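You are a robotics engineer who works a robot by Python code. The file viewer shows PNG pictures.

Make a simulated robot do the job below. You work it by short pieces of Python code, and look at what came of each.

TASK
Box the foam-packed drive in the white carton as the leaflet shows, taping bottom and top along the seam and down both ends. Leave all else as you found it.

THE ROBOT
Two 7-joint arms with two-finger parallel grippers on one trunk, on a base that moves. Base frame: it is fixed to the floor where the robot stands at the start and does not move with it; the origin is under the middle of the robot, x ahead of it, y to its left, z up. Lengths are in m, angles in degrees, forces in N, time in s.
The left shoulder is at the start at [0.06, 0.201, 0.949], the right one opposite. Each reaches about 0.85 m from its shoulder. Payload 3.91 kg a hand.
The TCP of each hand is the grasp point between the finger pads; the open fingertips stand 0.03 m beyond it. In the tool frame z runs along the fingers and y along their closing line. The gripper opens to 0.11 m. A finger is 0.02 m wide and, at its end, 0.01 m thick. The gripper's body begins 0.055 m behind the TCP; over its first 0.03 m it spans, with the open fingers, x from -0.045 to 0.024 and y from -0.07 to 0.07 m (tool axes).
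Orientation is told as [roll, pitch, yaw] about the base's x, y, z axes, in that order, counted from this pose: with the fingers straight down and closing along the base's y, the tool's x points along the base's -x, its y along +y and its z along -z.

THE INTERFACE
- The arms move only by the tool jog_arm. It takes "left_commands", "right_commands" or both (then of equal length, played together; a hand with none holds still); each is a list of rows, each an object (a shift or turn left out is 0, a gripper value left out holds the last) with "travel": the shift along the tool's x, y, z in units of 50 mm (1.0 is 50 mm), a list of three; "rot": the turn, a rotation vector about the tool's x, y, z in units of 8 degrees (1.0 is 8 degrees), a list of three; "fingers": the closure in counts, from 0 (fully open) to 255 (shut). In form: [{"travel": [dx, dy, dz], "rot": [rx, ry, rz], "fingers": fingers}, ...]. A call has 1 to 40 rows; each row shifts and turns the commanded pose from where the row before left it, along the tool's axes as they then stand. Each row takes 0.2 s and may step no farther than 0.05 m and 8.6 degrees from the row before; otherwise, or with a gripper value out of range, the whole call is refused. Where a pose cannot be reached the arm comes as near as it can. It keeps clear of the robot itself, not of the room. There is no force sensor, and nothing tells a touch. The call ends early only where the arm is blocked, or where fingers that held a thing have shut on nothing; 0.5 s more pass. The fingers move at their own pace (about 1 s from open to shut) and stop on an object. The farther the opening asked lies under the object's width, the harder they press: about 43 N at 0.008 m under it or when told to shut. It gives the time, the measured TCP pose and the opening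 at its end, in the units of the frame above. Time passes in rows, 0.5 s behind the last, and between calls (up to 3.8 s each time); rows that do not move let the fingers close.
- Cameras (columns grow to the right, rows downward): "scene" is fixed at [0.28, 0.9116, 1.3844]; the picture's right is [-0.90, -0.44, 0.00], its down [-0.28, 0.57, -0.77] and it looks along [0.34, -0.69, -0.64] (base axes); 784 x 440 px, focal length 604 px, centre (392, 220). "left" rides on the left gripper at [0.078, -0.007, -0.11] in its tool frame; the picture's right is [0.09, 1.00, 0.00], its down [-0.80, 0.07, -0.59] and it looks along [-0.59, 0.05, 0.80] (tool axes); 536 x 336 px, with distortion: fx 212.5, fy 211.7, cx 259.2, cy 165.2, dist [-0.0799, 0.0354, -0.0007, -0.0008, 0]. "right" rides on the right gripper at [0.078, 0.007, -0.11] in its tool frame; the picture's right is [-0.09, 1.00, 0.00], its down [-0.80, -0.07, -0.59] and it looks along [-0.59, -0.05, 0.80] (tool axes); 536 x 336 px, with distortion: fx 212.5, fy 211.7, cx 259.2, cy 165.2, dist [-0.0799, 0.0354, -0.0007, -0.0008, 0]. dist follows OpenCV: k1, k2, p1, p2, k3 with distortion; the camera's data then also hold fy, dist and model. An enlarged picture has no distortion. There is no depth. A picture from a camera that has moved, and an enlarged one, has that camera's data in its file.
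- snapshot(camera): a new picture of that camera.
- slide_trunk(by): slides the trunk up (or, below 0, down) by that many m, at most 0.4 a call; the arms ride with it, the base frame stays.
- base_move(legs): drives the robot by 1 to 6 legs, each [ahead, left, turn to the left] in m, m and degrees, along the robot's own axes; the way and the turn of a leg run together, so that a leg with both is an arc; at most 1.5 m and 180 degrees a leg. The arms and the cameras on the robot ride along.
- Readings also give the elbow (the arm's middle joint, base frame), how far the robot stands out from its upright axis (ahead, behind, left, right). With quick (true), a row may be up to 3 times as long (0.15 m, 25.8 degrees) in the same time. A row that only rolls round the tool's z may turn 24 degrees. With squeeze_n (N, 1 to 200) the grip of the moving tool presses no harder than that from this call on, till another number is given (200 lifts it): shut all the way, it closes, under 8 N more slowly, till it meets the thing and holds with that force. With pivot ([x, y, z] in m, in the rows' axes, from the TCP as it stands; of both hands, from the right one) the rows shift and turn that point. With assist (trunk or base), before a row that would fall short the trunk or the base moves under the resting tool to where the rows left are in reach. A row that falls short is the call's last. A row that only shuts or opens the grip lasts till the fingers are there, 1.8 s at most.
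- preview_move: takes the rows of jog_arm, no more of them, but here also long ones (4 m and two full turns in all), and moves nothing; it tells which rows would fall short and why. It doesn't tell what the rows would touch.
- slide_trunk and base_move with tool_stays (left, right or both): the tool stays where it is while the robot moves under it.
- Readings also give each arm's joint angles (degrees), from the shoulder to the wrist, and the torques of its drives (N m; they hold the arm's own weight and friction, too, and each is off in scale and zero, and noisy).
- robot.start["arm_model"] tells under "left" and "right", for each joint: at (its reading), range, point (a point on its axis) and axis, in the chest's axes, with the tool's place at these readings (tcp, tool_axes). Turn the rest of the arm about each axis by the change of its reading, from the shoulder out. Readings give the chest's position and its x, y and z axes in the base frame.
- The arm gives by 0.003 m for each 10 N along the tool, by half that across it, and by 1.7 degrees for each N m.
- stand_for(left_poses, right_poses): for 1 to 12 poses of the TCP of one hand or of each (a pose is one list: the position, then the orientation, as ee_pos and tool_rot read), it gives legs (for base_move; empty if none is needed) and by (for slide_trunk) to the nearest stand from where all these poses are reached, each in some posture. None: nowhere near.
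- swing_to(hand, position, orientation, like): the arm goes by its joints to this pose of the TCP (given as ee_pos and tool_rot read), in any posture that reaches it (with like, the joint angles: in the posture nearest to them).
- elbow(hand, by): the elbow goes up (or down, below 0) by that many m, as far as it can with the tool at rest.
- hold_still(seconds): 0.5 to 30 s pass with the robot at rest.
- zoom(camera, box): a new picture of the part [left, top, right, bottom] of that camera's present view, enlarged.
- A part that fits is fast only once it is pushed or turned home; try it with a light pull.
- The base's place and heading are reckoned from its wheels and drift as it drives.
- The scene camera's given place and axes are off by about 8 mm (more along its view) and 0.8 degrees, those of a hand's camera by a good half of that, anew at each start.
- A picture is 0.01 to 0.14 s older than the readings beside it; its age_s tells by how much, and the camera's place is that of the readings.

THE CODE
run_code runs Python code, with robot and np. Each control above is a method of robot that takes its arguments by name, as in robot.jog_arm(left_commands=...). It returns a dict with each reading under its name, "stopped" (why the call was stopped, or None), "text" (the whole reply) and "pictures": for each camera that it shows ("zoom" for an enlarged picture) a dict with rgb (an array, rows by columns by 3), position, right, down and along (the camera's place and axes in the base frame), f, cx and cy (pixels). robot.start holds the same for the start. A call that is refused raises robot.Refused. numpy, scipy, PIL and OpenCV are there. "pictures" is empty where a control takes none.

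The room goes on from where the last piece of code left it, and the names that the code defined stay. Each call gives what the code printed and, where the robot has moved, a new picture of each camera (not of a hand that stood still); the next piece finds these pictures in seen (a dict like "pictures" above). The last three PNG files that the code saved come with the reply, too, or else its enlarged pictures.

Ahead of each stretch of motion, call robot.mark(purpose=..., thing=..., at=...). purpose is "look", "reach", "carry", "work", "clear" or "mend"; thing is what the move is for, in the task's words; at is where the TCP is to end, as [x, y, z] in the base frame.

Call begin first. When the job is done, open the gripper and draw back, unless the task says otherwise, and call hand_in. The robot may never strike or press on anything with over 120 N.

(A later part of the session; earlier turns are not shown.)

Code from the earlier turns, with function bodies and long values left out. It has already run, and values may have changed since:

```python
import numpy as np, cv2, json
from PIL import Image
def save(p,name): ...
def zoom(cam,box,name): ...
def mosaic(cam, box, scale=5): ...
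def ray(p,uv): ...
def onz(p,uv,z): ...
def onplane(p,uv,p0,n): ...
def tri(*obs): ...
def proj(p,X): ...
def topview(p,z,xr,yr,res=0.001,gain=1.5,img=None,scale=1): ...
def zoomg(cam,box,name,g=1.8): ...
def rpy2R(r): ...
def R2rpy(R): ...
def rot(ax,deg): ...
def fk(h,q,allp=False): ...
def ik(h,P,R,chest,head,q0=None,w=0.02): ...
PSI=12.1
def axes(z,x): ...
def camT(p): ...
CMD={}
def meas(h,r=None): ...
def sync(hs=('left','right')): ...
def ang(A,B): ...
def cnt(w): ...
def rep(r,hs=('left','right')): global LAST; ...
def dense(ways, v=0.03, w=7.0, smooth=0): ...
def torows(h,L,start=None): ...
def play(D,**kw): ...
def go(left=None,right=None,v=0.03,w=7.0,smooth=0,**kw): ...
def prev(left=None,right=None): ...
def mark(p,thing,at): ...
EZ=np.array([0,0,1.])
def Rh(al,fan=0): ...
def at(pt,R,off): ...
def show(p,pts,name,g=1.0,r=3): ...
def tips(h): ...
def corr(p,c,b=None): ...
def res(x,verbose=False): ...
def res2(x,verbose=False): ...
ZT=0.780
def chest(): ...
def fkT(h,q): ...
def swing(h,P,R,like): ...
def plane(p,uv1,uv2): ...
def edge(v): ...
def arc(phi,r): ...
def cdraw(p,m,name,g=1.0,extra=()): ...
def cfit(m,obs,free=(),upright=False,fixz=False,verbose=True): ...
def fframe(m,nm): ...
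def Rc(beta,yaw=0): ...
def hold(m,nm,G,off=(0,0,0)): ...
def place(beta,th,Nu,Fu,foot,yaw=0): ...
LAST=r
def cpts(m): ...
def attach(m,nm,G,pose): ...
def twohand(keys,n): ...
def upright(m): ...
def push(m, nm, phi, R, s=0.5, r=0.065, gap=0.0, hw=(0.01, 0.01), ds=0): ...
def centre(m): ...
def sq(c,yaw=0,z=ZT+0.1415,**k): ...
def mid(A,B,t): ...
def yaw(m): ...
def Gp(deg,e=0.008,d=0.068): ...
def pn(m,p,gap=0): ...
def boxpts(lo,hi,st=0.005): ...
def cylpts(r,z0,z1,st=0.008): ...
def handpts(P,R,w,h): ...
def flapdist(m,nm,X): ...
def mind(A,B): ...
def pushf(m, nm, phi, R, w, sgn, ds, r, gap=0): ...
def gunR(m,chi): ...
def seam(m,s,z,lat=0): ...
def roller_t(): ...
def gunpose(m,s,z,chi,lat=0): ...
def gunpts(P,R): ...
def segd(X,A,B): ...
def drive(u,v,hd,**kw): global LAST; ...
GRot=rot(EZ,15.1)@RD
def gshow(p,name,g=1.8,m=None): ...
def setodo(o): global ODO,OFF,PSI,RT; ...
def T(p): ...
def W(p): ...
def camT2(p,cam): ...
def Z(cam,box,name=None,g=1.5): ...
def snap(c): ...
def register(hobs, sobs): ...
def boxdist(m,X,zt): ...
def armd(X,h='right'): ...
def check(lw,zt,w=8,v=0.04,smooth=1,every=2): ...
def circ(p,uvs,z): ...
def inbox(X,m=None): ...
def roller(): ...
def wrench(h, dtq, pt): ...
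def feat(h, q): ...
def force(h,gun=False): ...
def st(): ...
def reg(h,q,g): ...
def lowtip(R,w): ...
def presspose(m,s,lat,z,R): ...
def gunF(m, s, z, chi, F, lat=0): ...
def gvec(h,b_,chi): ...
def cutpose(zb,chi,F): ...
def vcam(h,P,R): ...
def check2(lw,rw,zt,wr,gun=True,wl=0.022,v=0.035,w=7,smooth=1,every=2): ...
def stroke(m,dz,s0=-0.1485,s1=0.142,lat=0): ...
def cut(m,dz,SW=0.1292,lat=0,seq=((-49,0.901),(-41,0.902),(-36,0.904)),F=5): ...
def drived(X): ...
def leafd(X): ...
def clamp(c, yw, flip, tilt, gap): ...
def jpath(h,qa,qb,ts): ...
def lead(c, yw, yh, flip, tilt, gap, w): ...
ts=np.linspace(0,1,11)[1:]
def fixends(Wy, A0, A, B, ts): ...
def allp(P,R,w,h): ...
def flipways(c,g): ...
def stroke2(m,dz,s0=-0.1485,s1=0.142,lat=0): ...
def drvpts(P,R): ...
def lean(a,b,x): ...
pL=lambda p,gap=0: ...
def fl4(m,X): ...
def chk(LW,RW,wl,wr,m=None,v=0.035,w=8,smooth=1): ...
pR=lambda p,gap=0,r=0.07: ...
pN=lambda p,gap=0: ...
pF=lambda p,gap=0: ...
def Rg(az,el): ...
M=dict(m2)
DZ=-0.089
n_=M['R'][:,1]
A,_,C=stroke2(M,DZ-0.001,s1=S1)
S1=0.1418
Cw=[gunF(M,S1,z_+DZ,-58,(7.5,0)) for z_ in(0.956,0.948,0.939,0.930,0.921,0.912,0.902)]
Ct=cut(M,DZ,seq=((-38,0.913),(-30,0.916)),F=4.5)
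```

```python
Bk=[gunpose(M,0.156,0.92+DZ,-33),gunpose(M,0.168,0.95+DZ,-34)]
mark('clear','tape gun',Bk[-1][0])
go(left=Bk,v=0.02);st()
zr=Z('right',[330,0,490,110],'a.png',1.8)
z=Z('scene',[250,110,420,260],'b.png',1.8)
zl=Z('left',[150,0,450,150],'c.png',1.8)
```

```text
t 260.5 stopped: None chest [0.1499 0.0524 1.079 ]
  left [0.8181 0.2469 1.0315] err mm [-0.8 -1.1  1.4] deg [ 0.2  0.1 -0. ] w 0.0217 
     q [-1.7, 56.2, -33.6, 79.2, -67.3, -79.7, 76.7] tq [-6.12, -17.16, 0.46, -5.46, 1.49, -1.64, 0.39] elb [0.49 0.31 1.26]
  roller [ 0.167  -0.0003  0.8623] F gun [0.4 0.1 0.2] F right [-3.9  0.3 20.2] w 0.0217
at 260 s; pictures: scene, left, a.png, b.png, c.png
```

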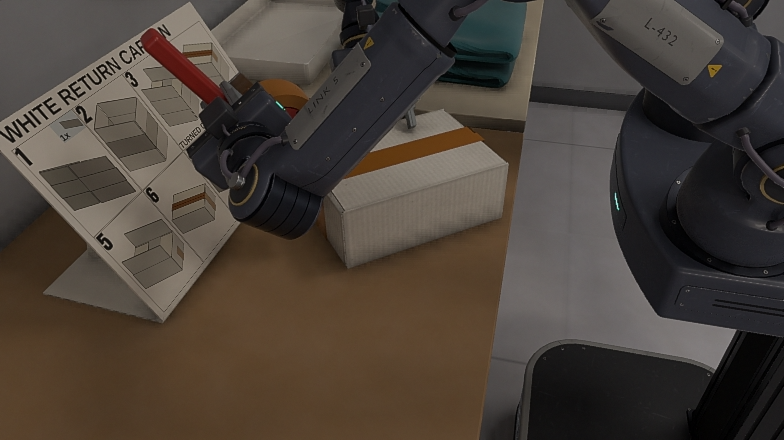

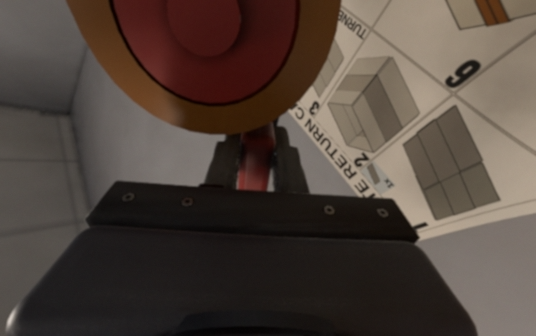

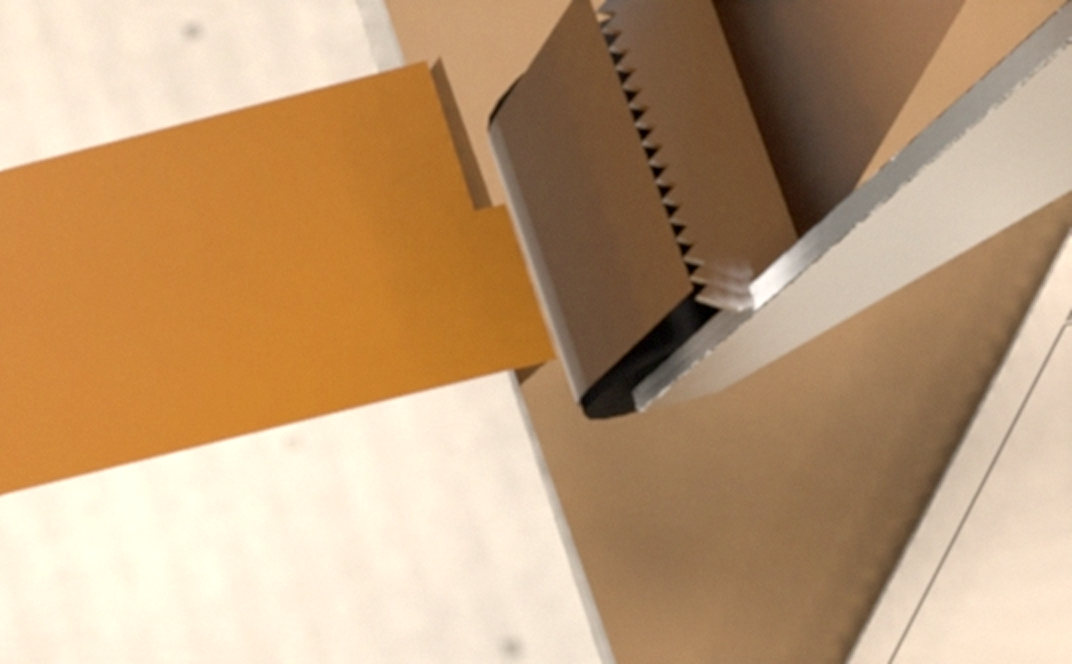

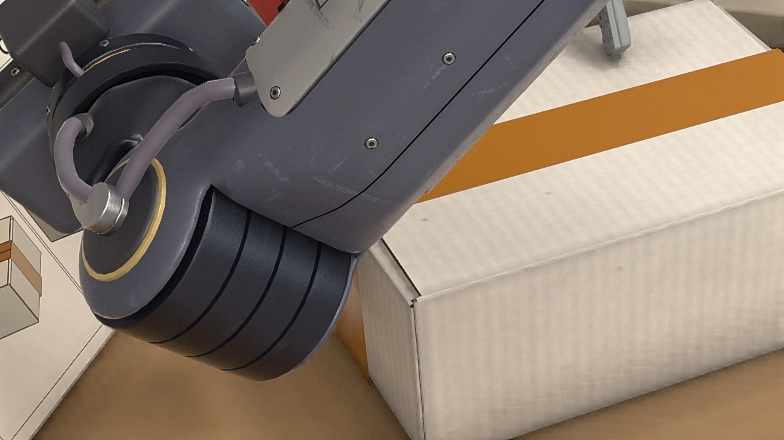

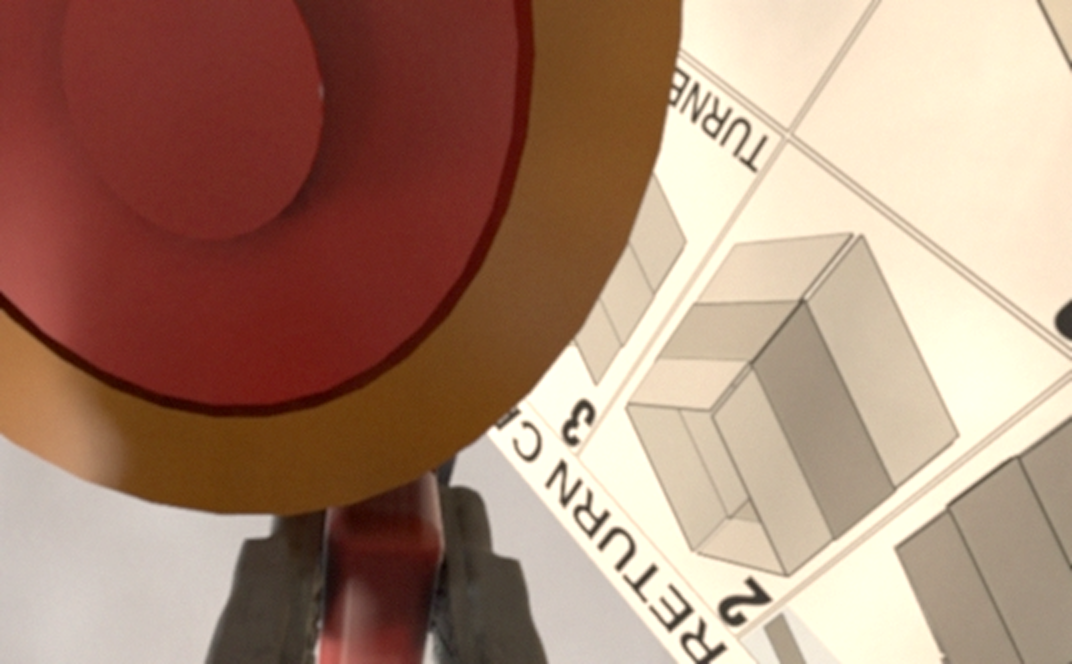

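```python
GP0=np.array([0.927,0.564,0.8195]);print(np.degrees(np.arctan2(-GRot[1,0],-GRot[0,0])))
bx,by,bh=LAST['robot x, y, heading'];b0=T([bx,by,0]);h0=bh-PSI;print(b0,h0)
Rb=rot(EZ,h0+15);Pc=b0+Rb@(GP0+[0,0,0.075]-[0.232,0.235,0]);Rcy=Rb@GRot
qa=np.array(LAST['left_joint angles']);sb=ik('left',Pc,Rcy,*chest(),[30,55,0,50,-20,68,5]);print(Pc,sb)
LW=fixends(jpath('left',qa,sb[0],ts),fkT('left',qa)[0],CMD['left'],(Pc,Rcy),ts)
def gchk(LW):
    q=qa
    for p,r,*_ in LW:
        X=np.vstack(list({**gunpts(p,r),**handpts(p,r,.022,'left')}.values()));s_=ik('left',p,r,*chest(),q);q=s_[0]
        print(p.round(3),[round(1000*x) for x in(boxdist(M,X,0.888),leafd(X),X[:,2].min()-ZT)],q,s_[1])
gchk(LW)
```

```text
15.1
[0.1487 0.0553 0.    ] 0.027852885921349824
[0.7346 0.5533 0.8945] (array([ 28.,  58.,   0.,  43., -19.,  71.,   7.]), 0.0, array([0.4629, 0.4393, 1.2021]))
[0.864 0.294 1.016] [81, 42, 44] [ -0.  58. -34.  75. -60. -67.  71.] 0.0
[0.896 0.347 1.001] [130, 5, 24] [ -0.  60. -36.  71. -53. -54.  66.] 0.0
[0.913 0.404 0.986] [159, 0, 7] [  0.  61. -39.  68. -48. -41.  64.] 0.0
[0.914 0.459 0.968] [185, 10, -8] [  1.  62. -41.  64. -48. -27.  66.] 0.0
[0.901 0.507 0.948] [204, 29, -20] [  6.  61. -33.  60. -64. -11.  75.] 0.0
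[0.877 0.543 0.927] [218, 71, -25] [ -2.  72. -65.  57. -96. -23. 134.] 0.0
[0.844 0.565 0.908] [228, 102, -20] [  -2.   77.  -80.   53. -106.  -37.  154.] 0.0
[0.808 0.572 0.895] [232, 129, -1] [   1.   79.  -86.   50. -110.  -52.  161.] 0.0
[0.771 0.567 0.889] [215, 157, 32] [   4.   79.  -88.   46. -112.  -68.  162.] 0.0
[0.735 0.553 0.894] [202, 192, 74] [   7.   77.  -87.   42. -114.  -83.  160.] 0.0
at 260 s; pictures: none, as the robot has not moved
```

```python
Pl,Rl=CMD['left']
LW=[(np.array([0.795,0.295,1.08]),mid(Rl,Rg(14,8),0.35)),(np.array([0.745,0.39,1.085]),Rg(14,8)),(np.array([0.735,0.46,1.035]),Rg(20,37)),(np.array([0.735,0.52,0.96]),Rg(25,68)),(Pc,Rcy)]
gchk(dense({'left':LW},0.04,8,1)['left'][::2])
Pr,Rr=CMD['right'];PRb=seam(M,-0.24,0.975,0.075);RRb=rot(EZ,-12)@Rh(90,48)
RW=[(Pr+[0,0,0.04]+0.005*n_,Rr),(seam(M,-0.10,0.965,0.105),mid(Rr,RRb,0.4)),(seam(M,-0.165,0.97,0.10),mid(Rr,RRb,0.68)),(seam(M,-0.215,0.975,0.085),mid(Rr,RRb,0.9)),(PRb,RRb)]
print(PRb,ik('right',PRb,RRb,*chest(),LAST['right_joint angles']))
prev(left=LW,right=RW)
```

```text
[0.816 0.254 1.036] [23, 108, 73] [ -1.  54. -32.  81. -68. -76.  75.] 0.0
[0.804 0.277 1.061] [43, 119, 90] [ -5.  45. -34.  91. -64. -67.  67.] 0.0
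[0.791 0.303 1.08 ] [63, 131, 104] [-10.  38. -38.  99. -56. -57.  58.] 0.0
[0.774 0.335 1.082] [87, 143, 102] [-18.  36. -44. 107. -40. -51.  42.] 0.0
[0.758 0.366 1.084] [112, 159, 104] [-27.  37. -53. 112. -21. -48.  28.] 0.0
[0.744 0.399 1.079] [127, 183, 102] [-33.  40. -60. 114.  -8. -43.  21.] 0.0
[0.739 0.434 1.054] [136, 197, 84] [-26.  34. -55. 108. -18. -23.  24.] 0.0
[0.735 0.468 1.026] [151, 203, 75] [ -9.  29. -36.  99. -23.  -1.  20.] 0.0
[0.735 0.498 0.988] [166, 200, 70] [  7.  33. -21.  87. -14.  21.   8.] 0.0
[0.735 0.526 0.949] [183, 198, 73] [ 14.  42. -17.  70.  -9.  42.   3.] 0.0
[0.735 0.548 0.905] [197, 193, 76] [ 21.  55. -16.  49.  -5.  64.   2.] 0.0
[ 0.5067 -0.1279  0.975 ] (array([ 52.,  20.,  35., 126.,  27.,  41.,  60.]), 0.0, array([ 0.2798, -0.3447,  1.3461]))
every row is in reach
at 260 s; pictures: scene
```

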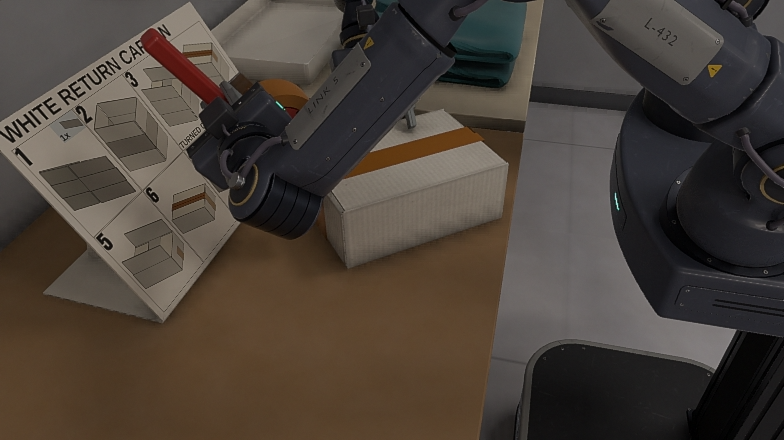

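```python
L1=[(Pl*0.5+LW[0][0]*0.5,mid(Rl,LW[0][1],0.5)),LW[0],((LW[0][0]*2+LW[1][0])/3,mid(LW[0][1],LW[1][1],.33)),((LW[0][0]+2*LW[1][0])/3,mid(LW[0][1],LW[1][1],.67)),LW[1]]
mark('clear','white carton',PRb)
go(left=L1,right=RW,v=0.04,w=8,smooth=1)
z=Z('scene',[270,95,530,280],'a.png',1.6)
pr=snap('right');uv=proj(pr,seam(M,-0.132,0.835));print(uv)
zr=Z('right',[max(0,uv[0]-110),max(0,uv[1]-75),uv[0]+110,uv[1]+65],'b.png',1.5)
```

```text
t 263.3 stopped: None chest [0.15   0.052  1.0786]
  left [0.745  0.3876 1.0864] err mm [ 0.  -2.4  1.4] deg [ 0.   0.3 -0.1] w 0.0216 
     q [-35.8, 42.3, -62.9, 114.9, -6.6, -47.4, 21.7] tq [-5.31, -10.36, -3.18, -6.05, 0.7, -1.86, 0.25] elb [0.39 0.21 1.36]
  right [ 0.5058 -0.1287  0.977 ] err mm [-0.8 -0.8  2. ] deg [-0.2 -0.2  0.1] w 0.0909 
     q [66.9, 23.7, 52.0, 126.2, 16.0, 38.7, 70.1] tq [-2.5, -9.93, 4.58, -2.81, 0.61, 0.36, -0.03] elb [ 0.26 -0.37  1.33]
[269.0922  89.6197]
at 263 s; pictures: scene, right, left, a.png, b.png
```

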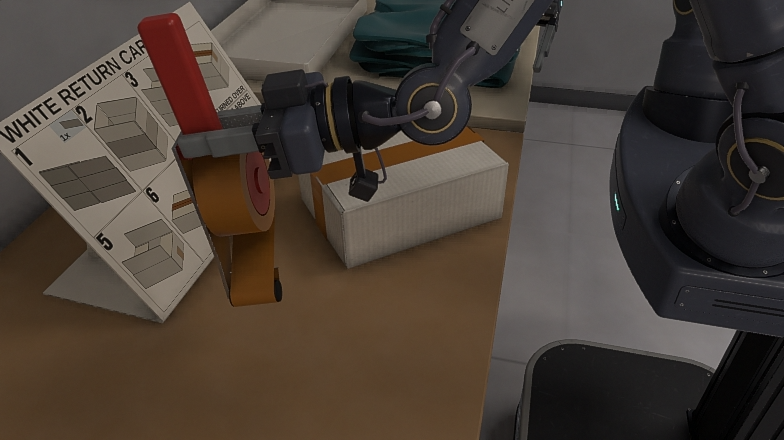

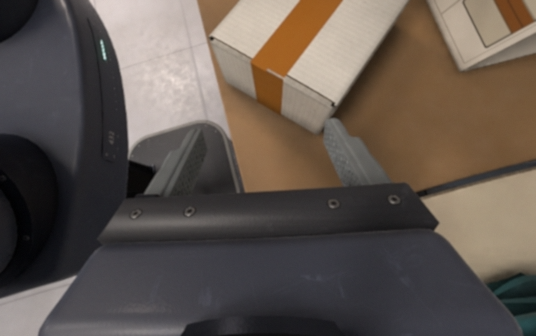

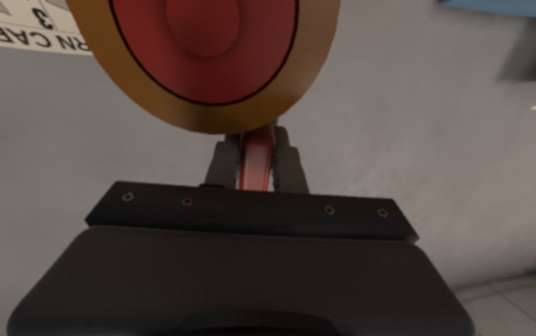

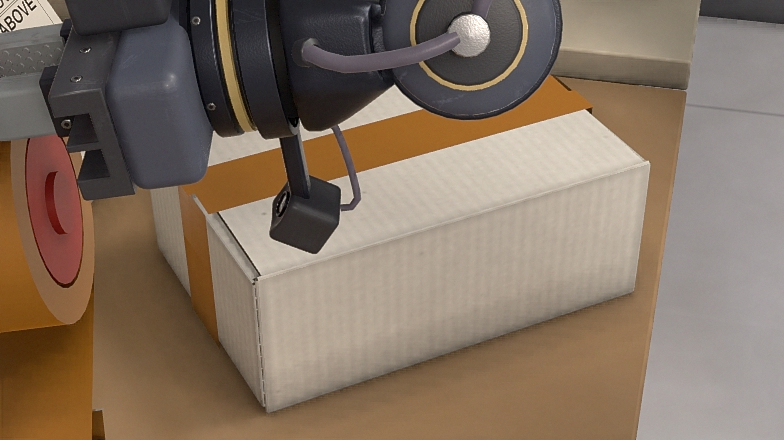

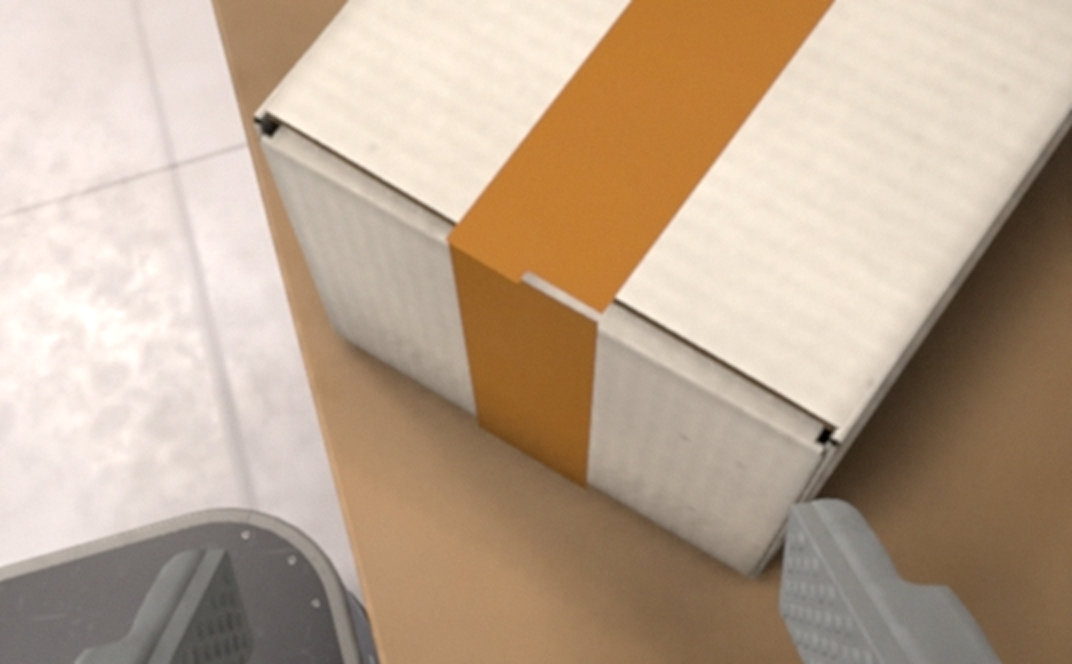

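```python
txt=robot.preview_move(left_commands=torows('left',[(p,r,None) for p,r,*_ in dense({'left':LW[2:]},0.04,8,1)['left']]+[(Pc-[0,0,0.075],Rcy,None)]))['text'];print(txt)
if txt.startswith('every'):
    mark('carry','tape gun',GP0)
    go(left=LW[2:],v=0.04,w=8,smooth=1)
    print(LAST['stands out'])
    pl=snap('left')
```

```text
every row is in reach
t 266.3 stopped: None chest [0.1503 0.0528 1.0787]
  left [0.735  0.5546 0.8962] err mm [0.4 1.3 1.7] deg [ 0.2 -0.3 -0. ] w 0.0216 
     q [26.3, 57.2, -3.0, 43.5, -16.1, 70.0, 6.5] tq [-6.69, -19.55, 0.86, -6.33, 0.06, 0.25, 0.16] elb [0.46 0.43 1.21]
[0.636, 0.287, 0.562, 0.502]
at 266 s; pictures: scene, left
```

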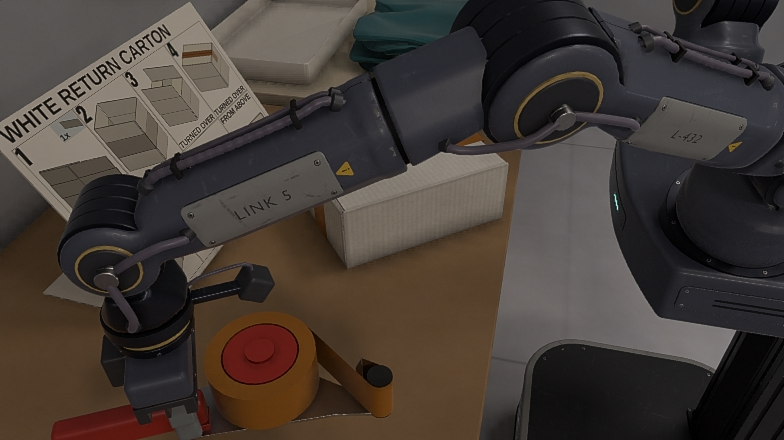

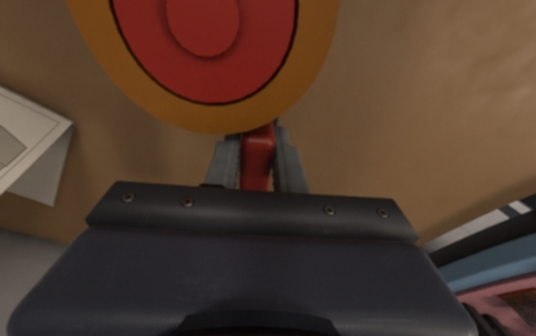

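```python
mark('carry','tape gun',GP0)
drive(0.232,0.235,-15)
sc=snap('scene');gshow(sc,'a.png',1.5)
Image.fromarray(np.clip(np.asarray(robot.start['pictures']['scene']['rgb'])*1.5,0,255).astype(np.uint8)).save('b.png')
```

```text
t 268.2 stopped: None chest [0.2337 0.232  1.0779]
  left [0.9297 0.5636 0.8963] err mm [0. 0. 0.] deg [0. 0. 0.] w 0.0216 
     q [26.2, 57.2, -3.1, 43.6, -16.3, 70.1, 6.7] tq [-6.52, -20.02, 1.14, -6.72, 0.12, 0.37, 0.13] elb [0.64 0.52 1.21]
  right [ 0.5283 -0.0372  0.9764] err mm [0. 0. 0.] deg [0. 0. 0.] w 0.0909 
     q [66.8, 23.8, 52.0, 126.3, 16.0, 38.7, 70.1] tq [-2.87, -9.3, 4.12, -2.98, 0.56, 0.3, 0.03] elb [ 0.23 -0.21  1.32]
base [0.2305 0.2324 0.    ] -15.07214711407865
at 268 s; pictures: scene, right, left, a.png, b.png
```

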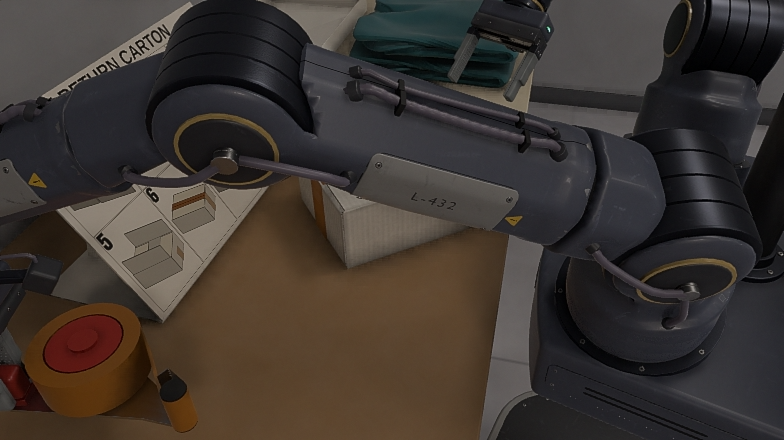

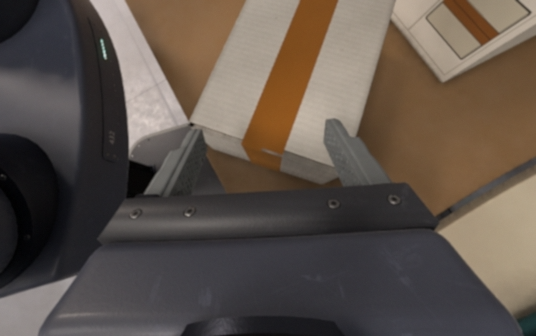

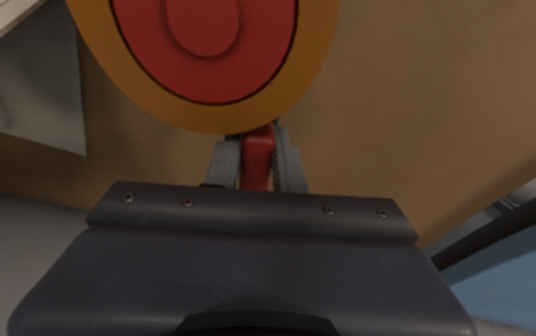

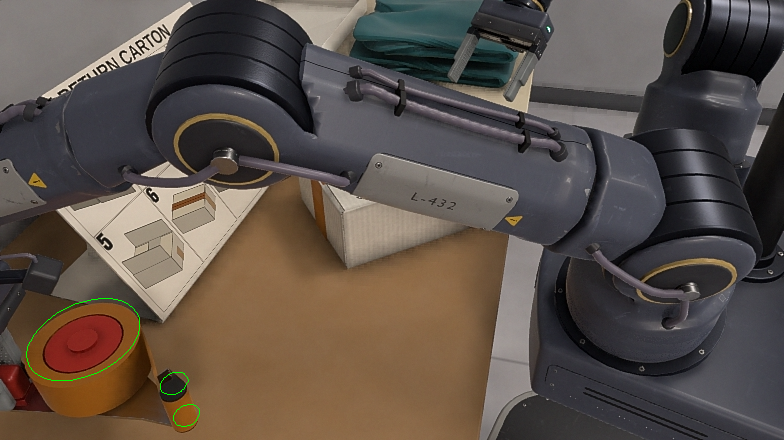

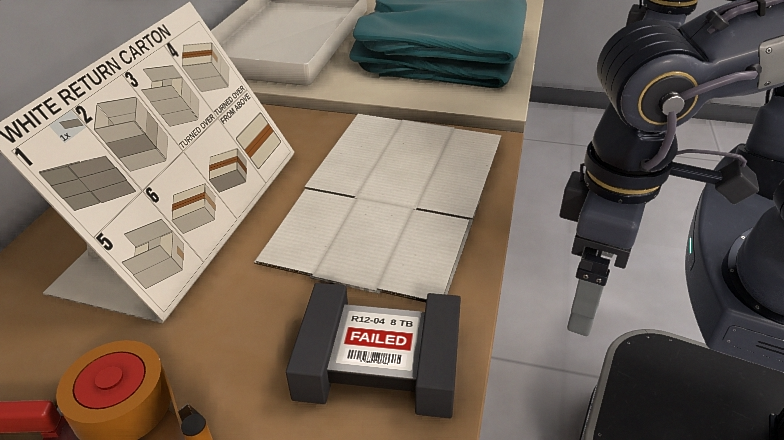

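```python
GP1=GP0+[0,-0.002,-0.0005]
mark('carry','tape gun',GP1)
go(left=[(GP1+[0,0,0.012],GRot),(GP1,GRot,None,2)])
print(force('left',1))
sc=snap('scene')
Image.fromarray(np.clip(np.hstack([np.asarray(robot.start['pictures']['scene']['rgb'])[220:,:300],np.asarray(sc['rgb'])[220:,:300]])*1.6,0,255).astype(np.uint8)).resize((1200,440)).save('a.png')
```

```text
t 269.5 stopped: None chest [0.2332 0.2316 1.0781]
  left [0.9274 0.5622 0.8214] err mm [0.4 0.2 2.4] deg [ 0.1  0.1 -0.2] w 0.0217 
     q [28.4, 64.4, -3.4, 42.9, -15.9, 63.7, 6.4] tq [-5.45, -18.31, 0.93, -4.42, 0.19, -0.1, 0.15] elb [0.65 0.52 1.16]
[2.7394 0.3499 5.364 ]
at 269 s; pictures: scene, left, a.png
```

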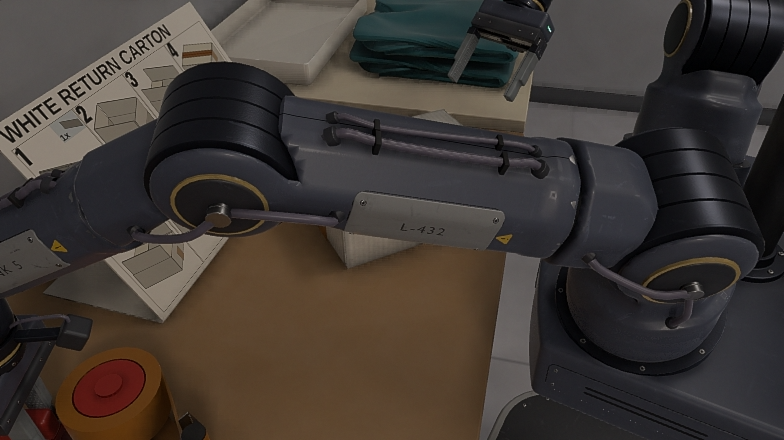

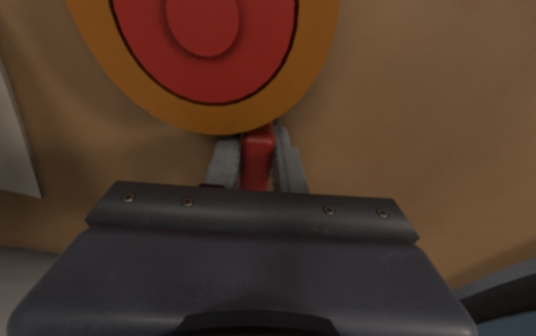

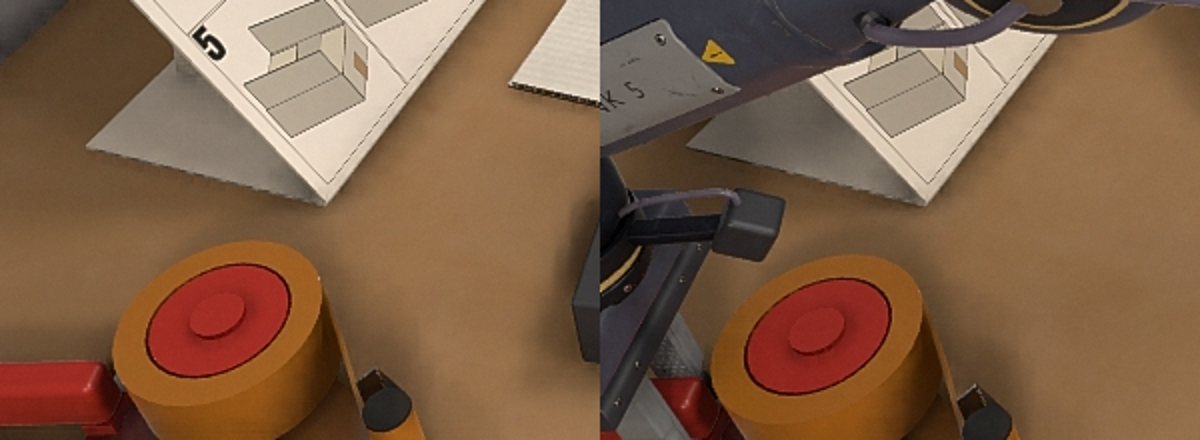

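```python
PE=np.array([0.74,0.53,1.03]);Pr,Rr=CMD['right']
mark('clear','tape gun',PE)
go(left=[(GP1+[0,0,0.001],GRot,0.05,1)])
go(left=[(GP1+[0,0,0.08],GRot),(PE,GRot,0.11)],right=[(Pr+[0,-0.01,0.025],Rr),(Pr+[-0.02,-0.06,0.075],Rr,0.11)],v=0.035,smooth=1)
sc=snap('scene')
a0=np.asarray(robot.start['pictures']['scene']['rgb']).astype(float);a1=np.asarray(sc['rgb']).astype(float)
Image.fromarray(np.clip(np.abs(a1-a0)*4,0,255).astype(np.uint8)).save('a.png')
z=Z('scene',[270,95,530,280],'b.png',1.6)
pr=snap('right');Image.fromarray(topview(pr,0.886,(0.45,0.85),(-0.1,0.27),res=0.0005,gain=1.1)).save('c.png')
```

```text
t 270.2 stopped: None chest [0.2332 0.2316 1.078 ]
  left [0.9261 0.5611 0.8198] err mm [-0.9 -0.9 -0.2] deg [ 0.1  0.1 -0.2] w 0.0498 
     q [28.4, 64.4, -3.4, 43.1, -15.9, 63.4, 6.5] tq [-5.76, -18.48, 0.9, -5.44, 0.03, 0.14, 0.12] elb [0.65 0.52 1.16]
t 273.6 stopped: None chest [0.2332 0.2323 1.0784]
  left [0.7391 0.5281 1.0304] err mm [-0.9 -1.9  0.4] deg [-0.1 -0.1 -0.1] w 0.1096 
     q [18.5, 15.1, -5.6, 94.5, -18.9, 63.3, 13.7] tq [-3.1, -9.79, 1.6, -5.26, 0.02, 0.05, 0.09] elb [0.46 0.52 1.38]
  right [ 0.5082 -0.0958  1.0501] err mm [-0.1  1.4 -1.3] deg [ 0.   0.1 -0. ] w 0.1095 
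     q [78.9, 8.7, 54.4, 117.0, 23.9, 62.9, 63.6] tq [-1.89, -8.83, 3.49, -4.4, 0.81, 0.43, 0.0] elb [ 0.21 -0.14  1.37]
at 274 s; pictures: scene, right, left, a.png, b.png, c.png
```

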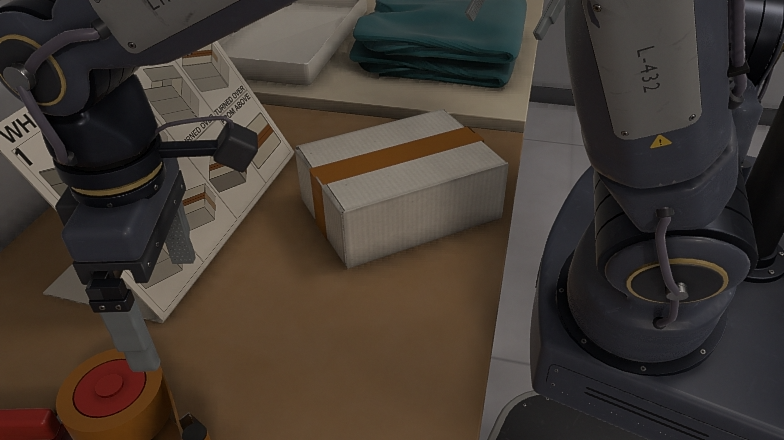

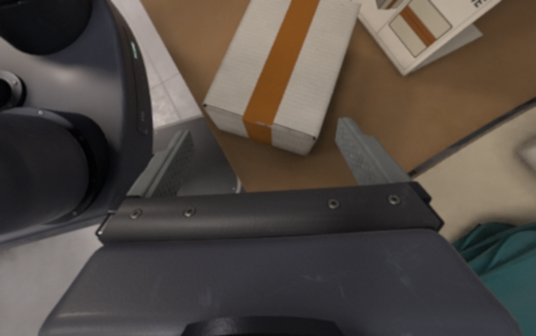

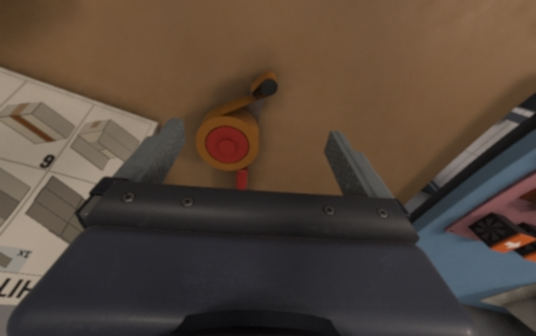

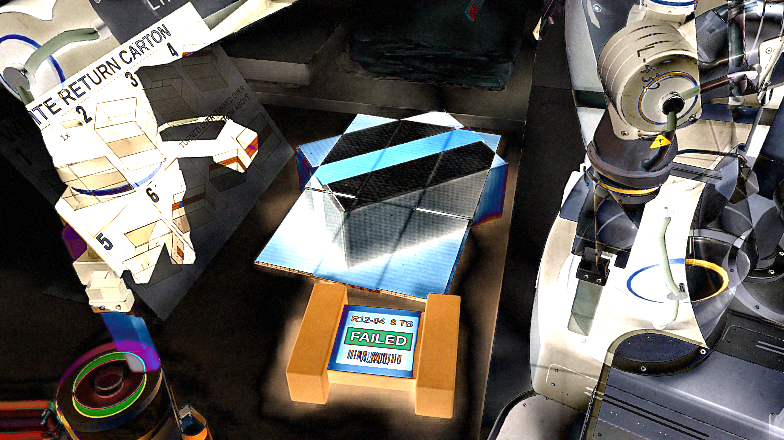

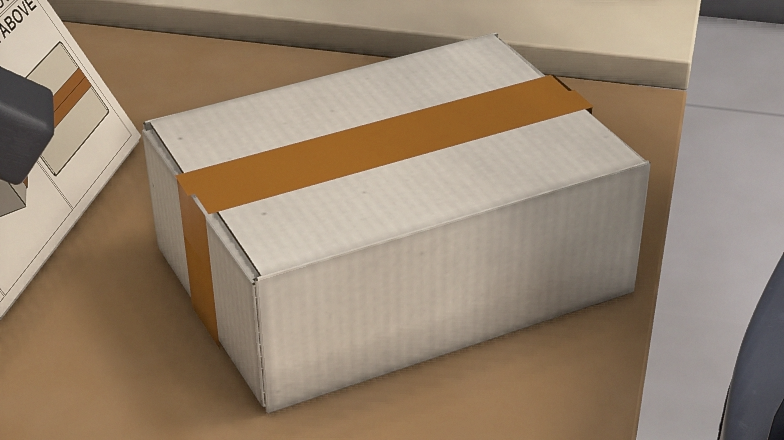

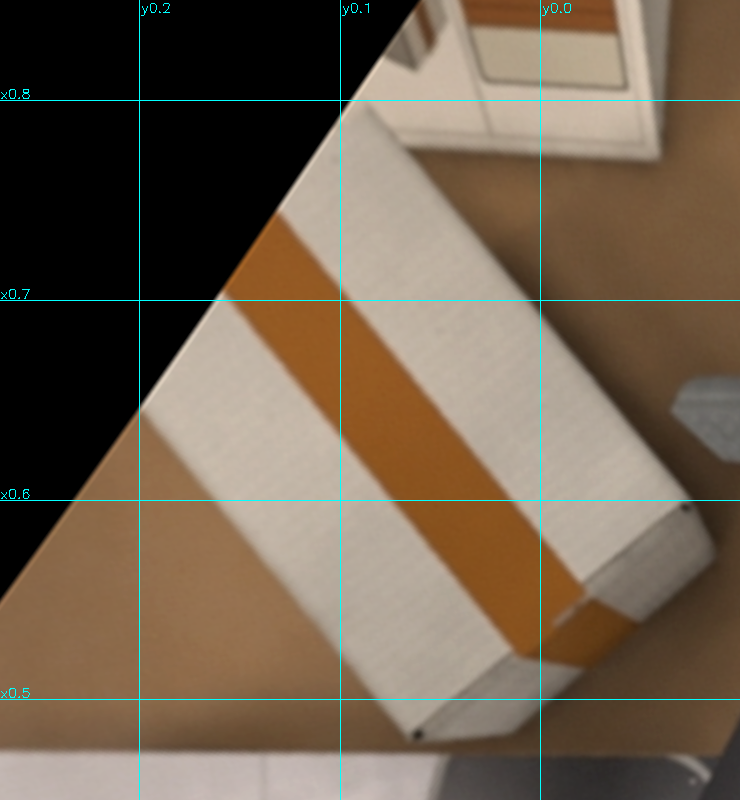

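Request:
hand_in()

```text
Handed in.
```

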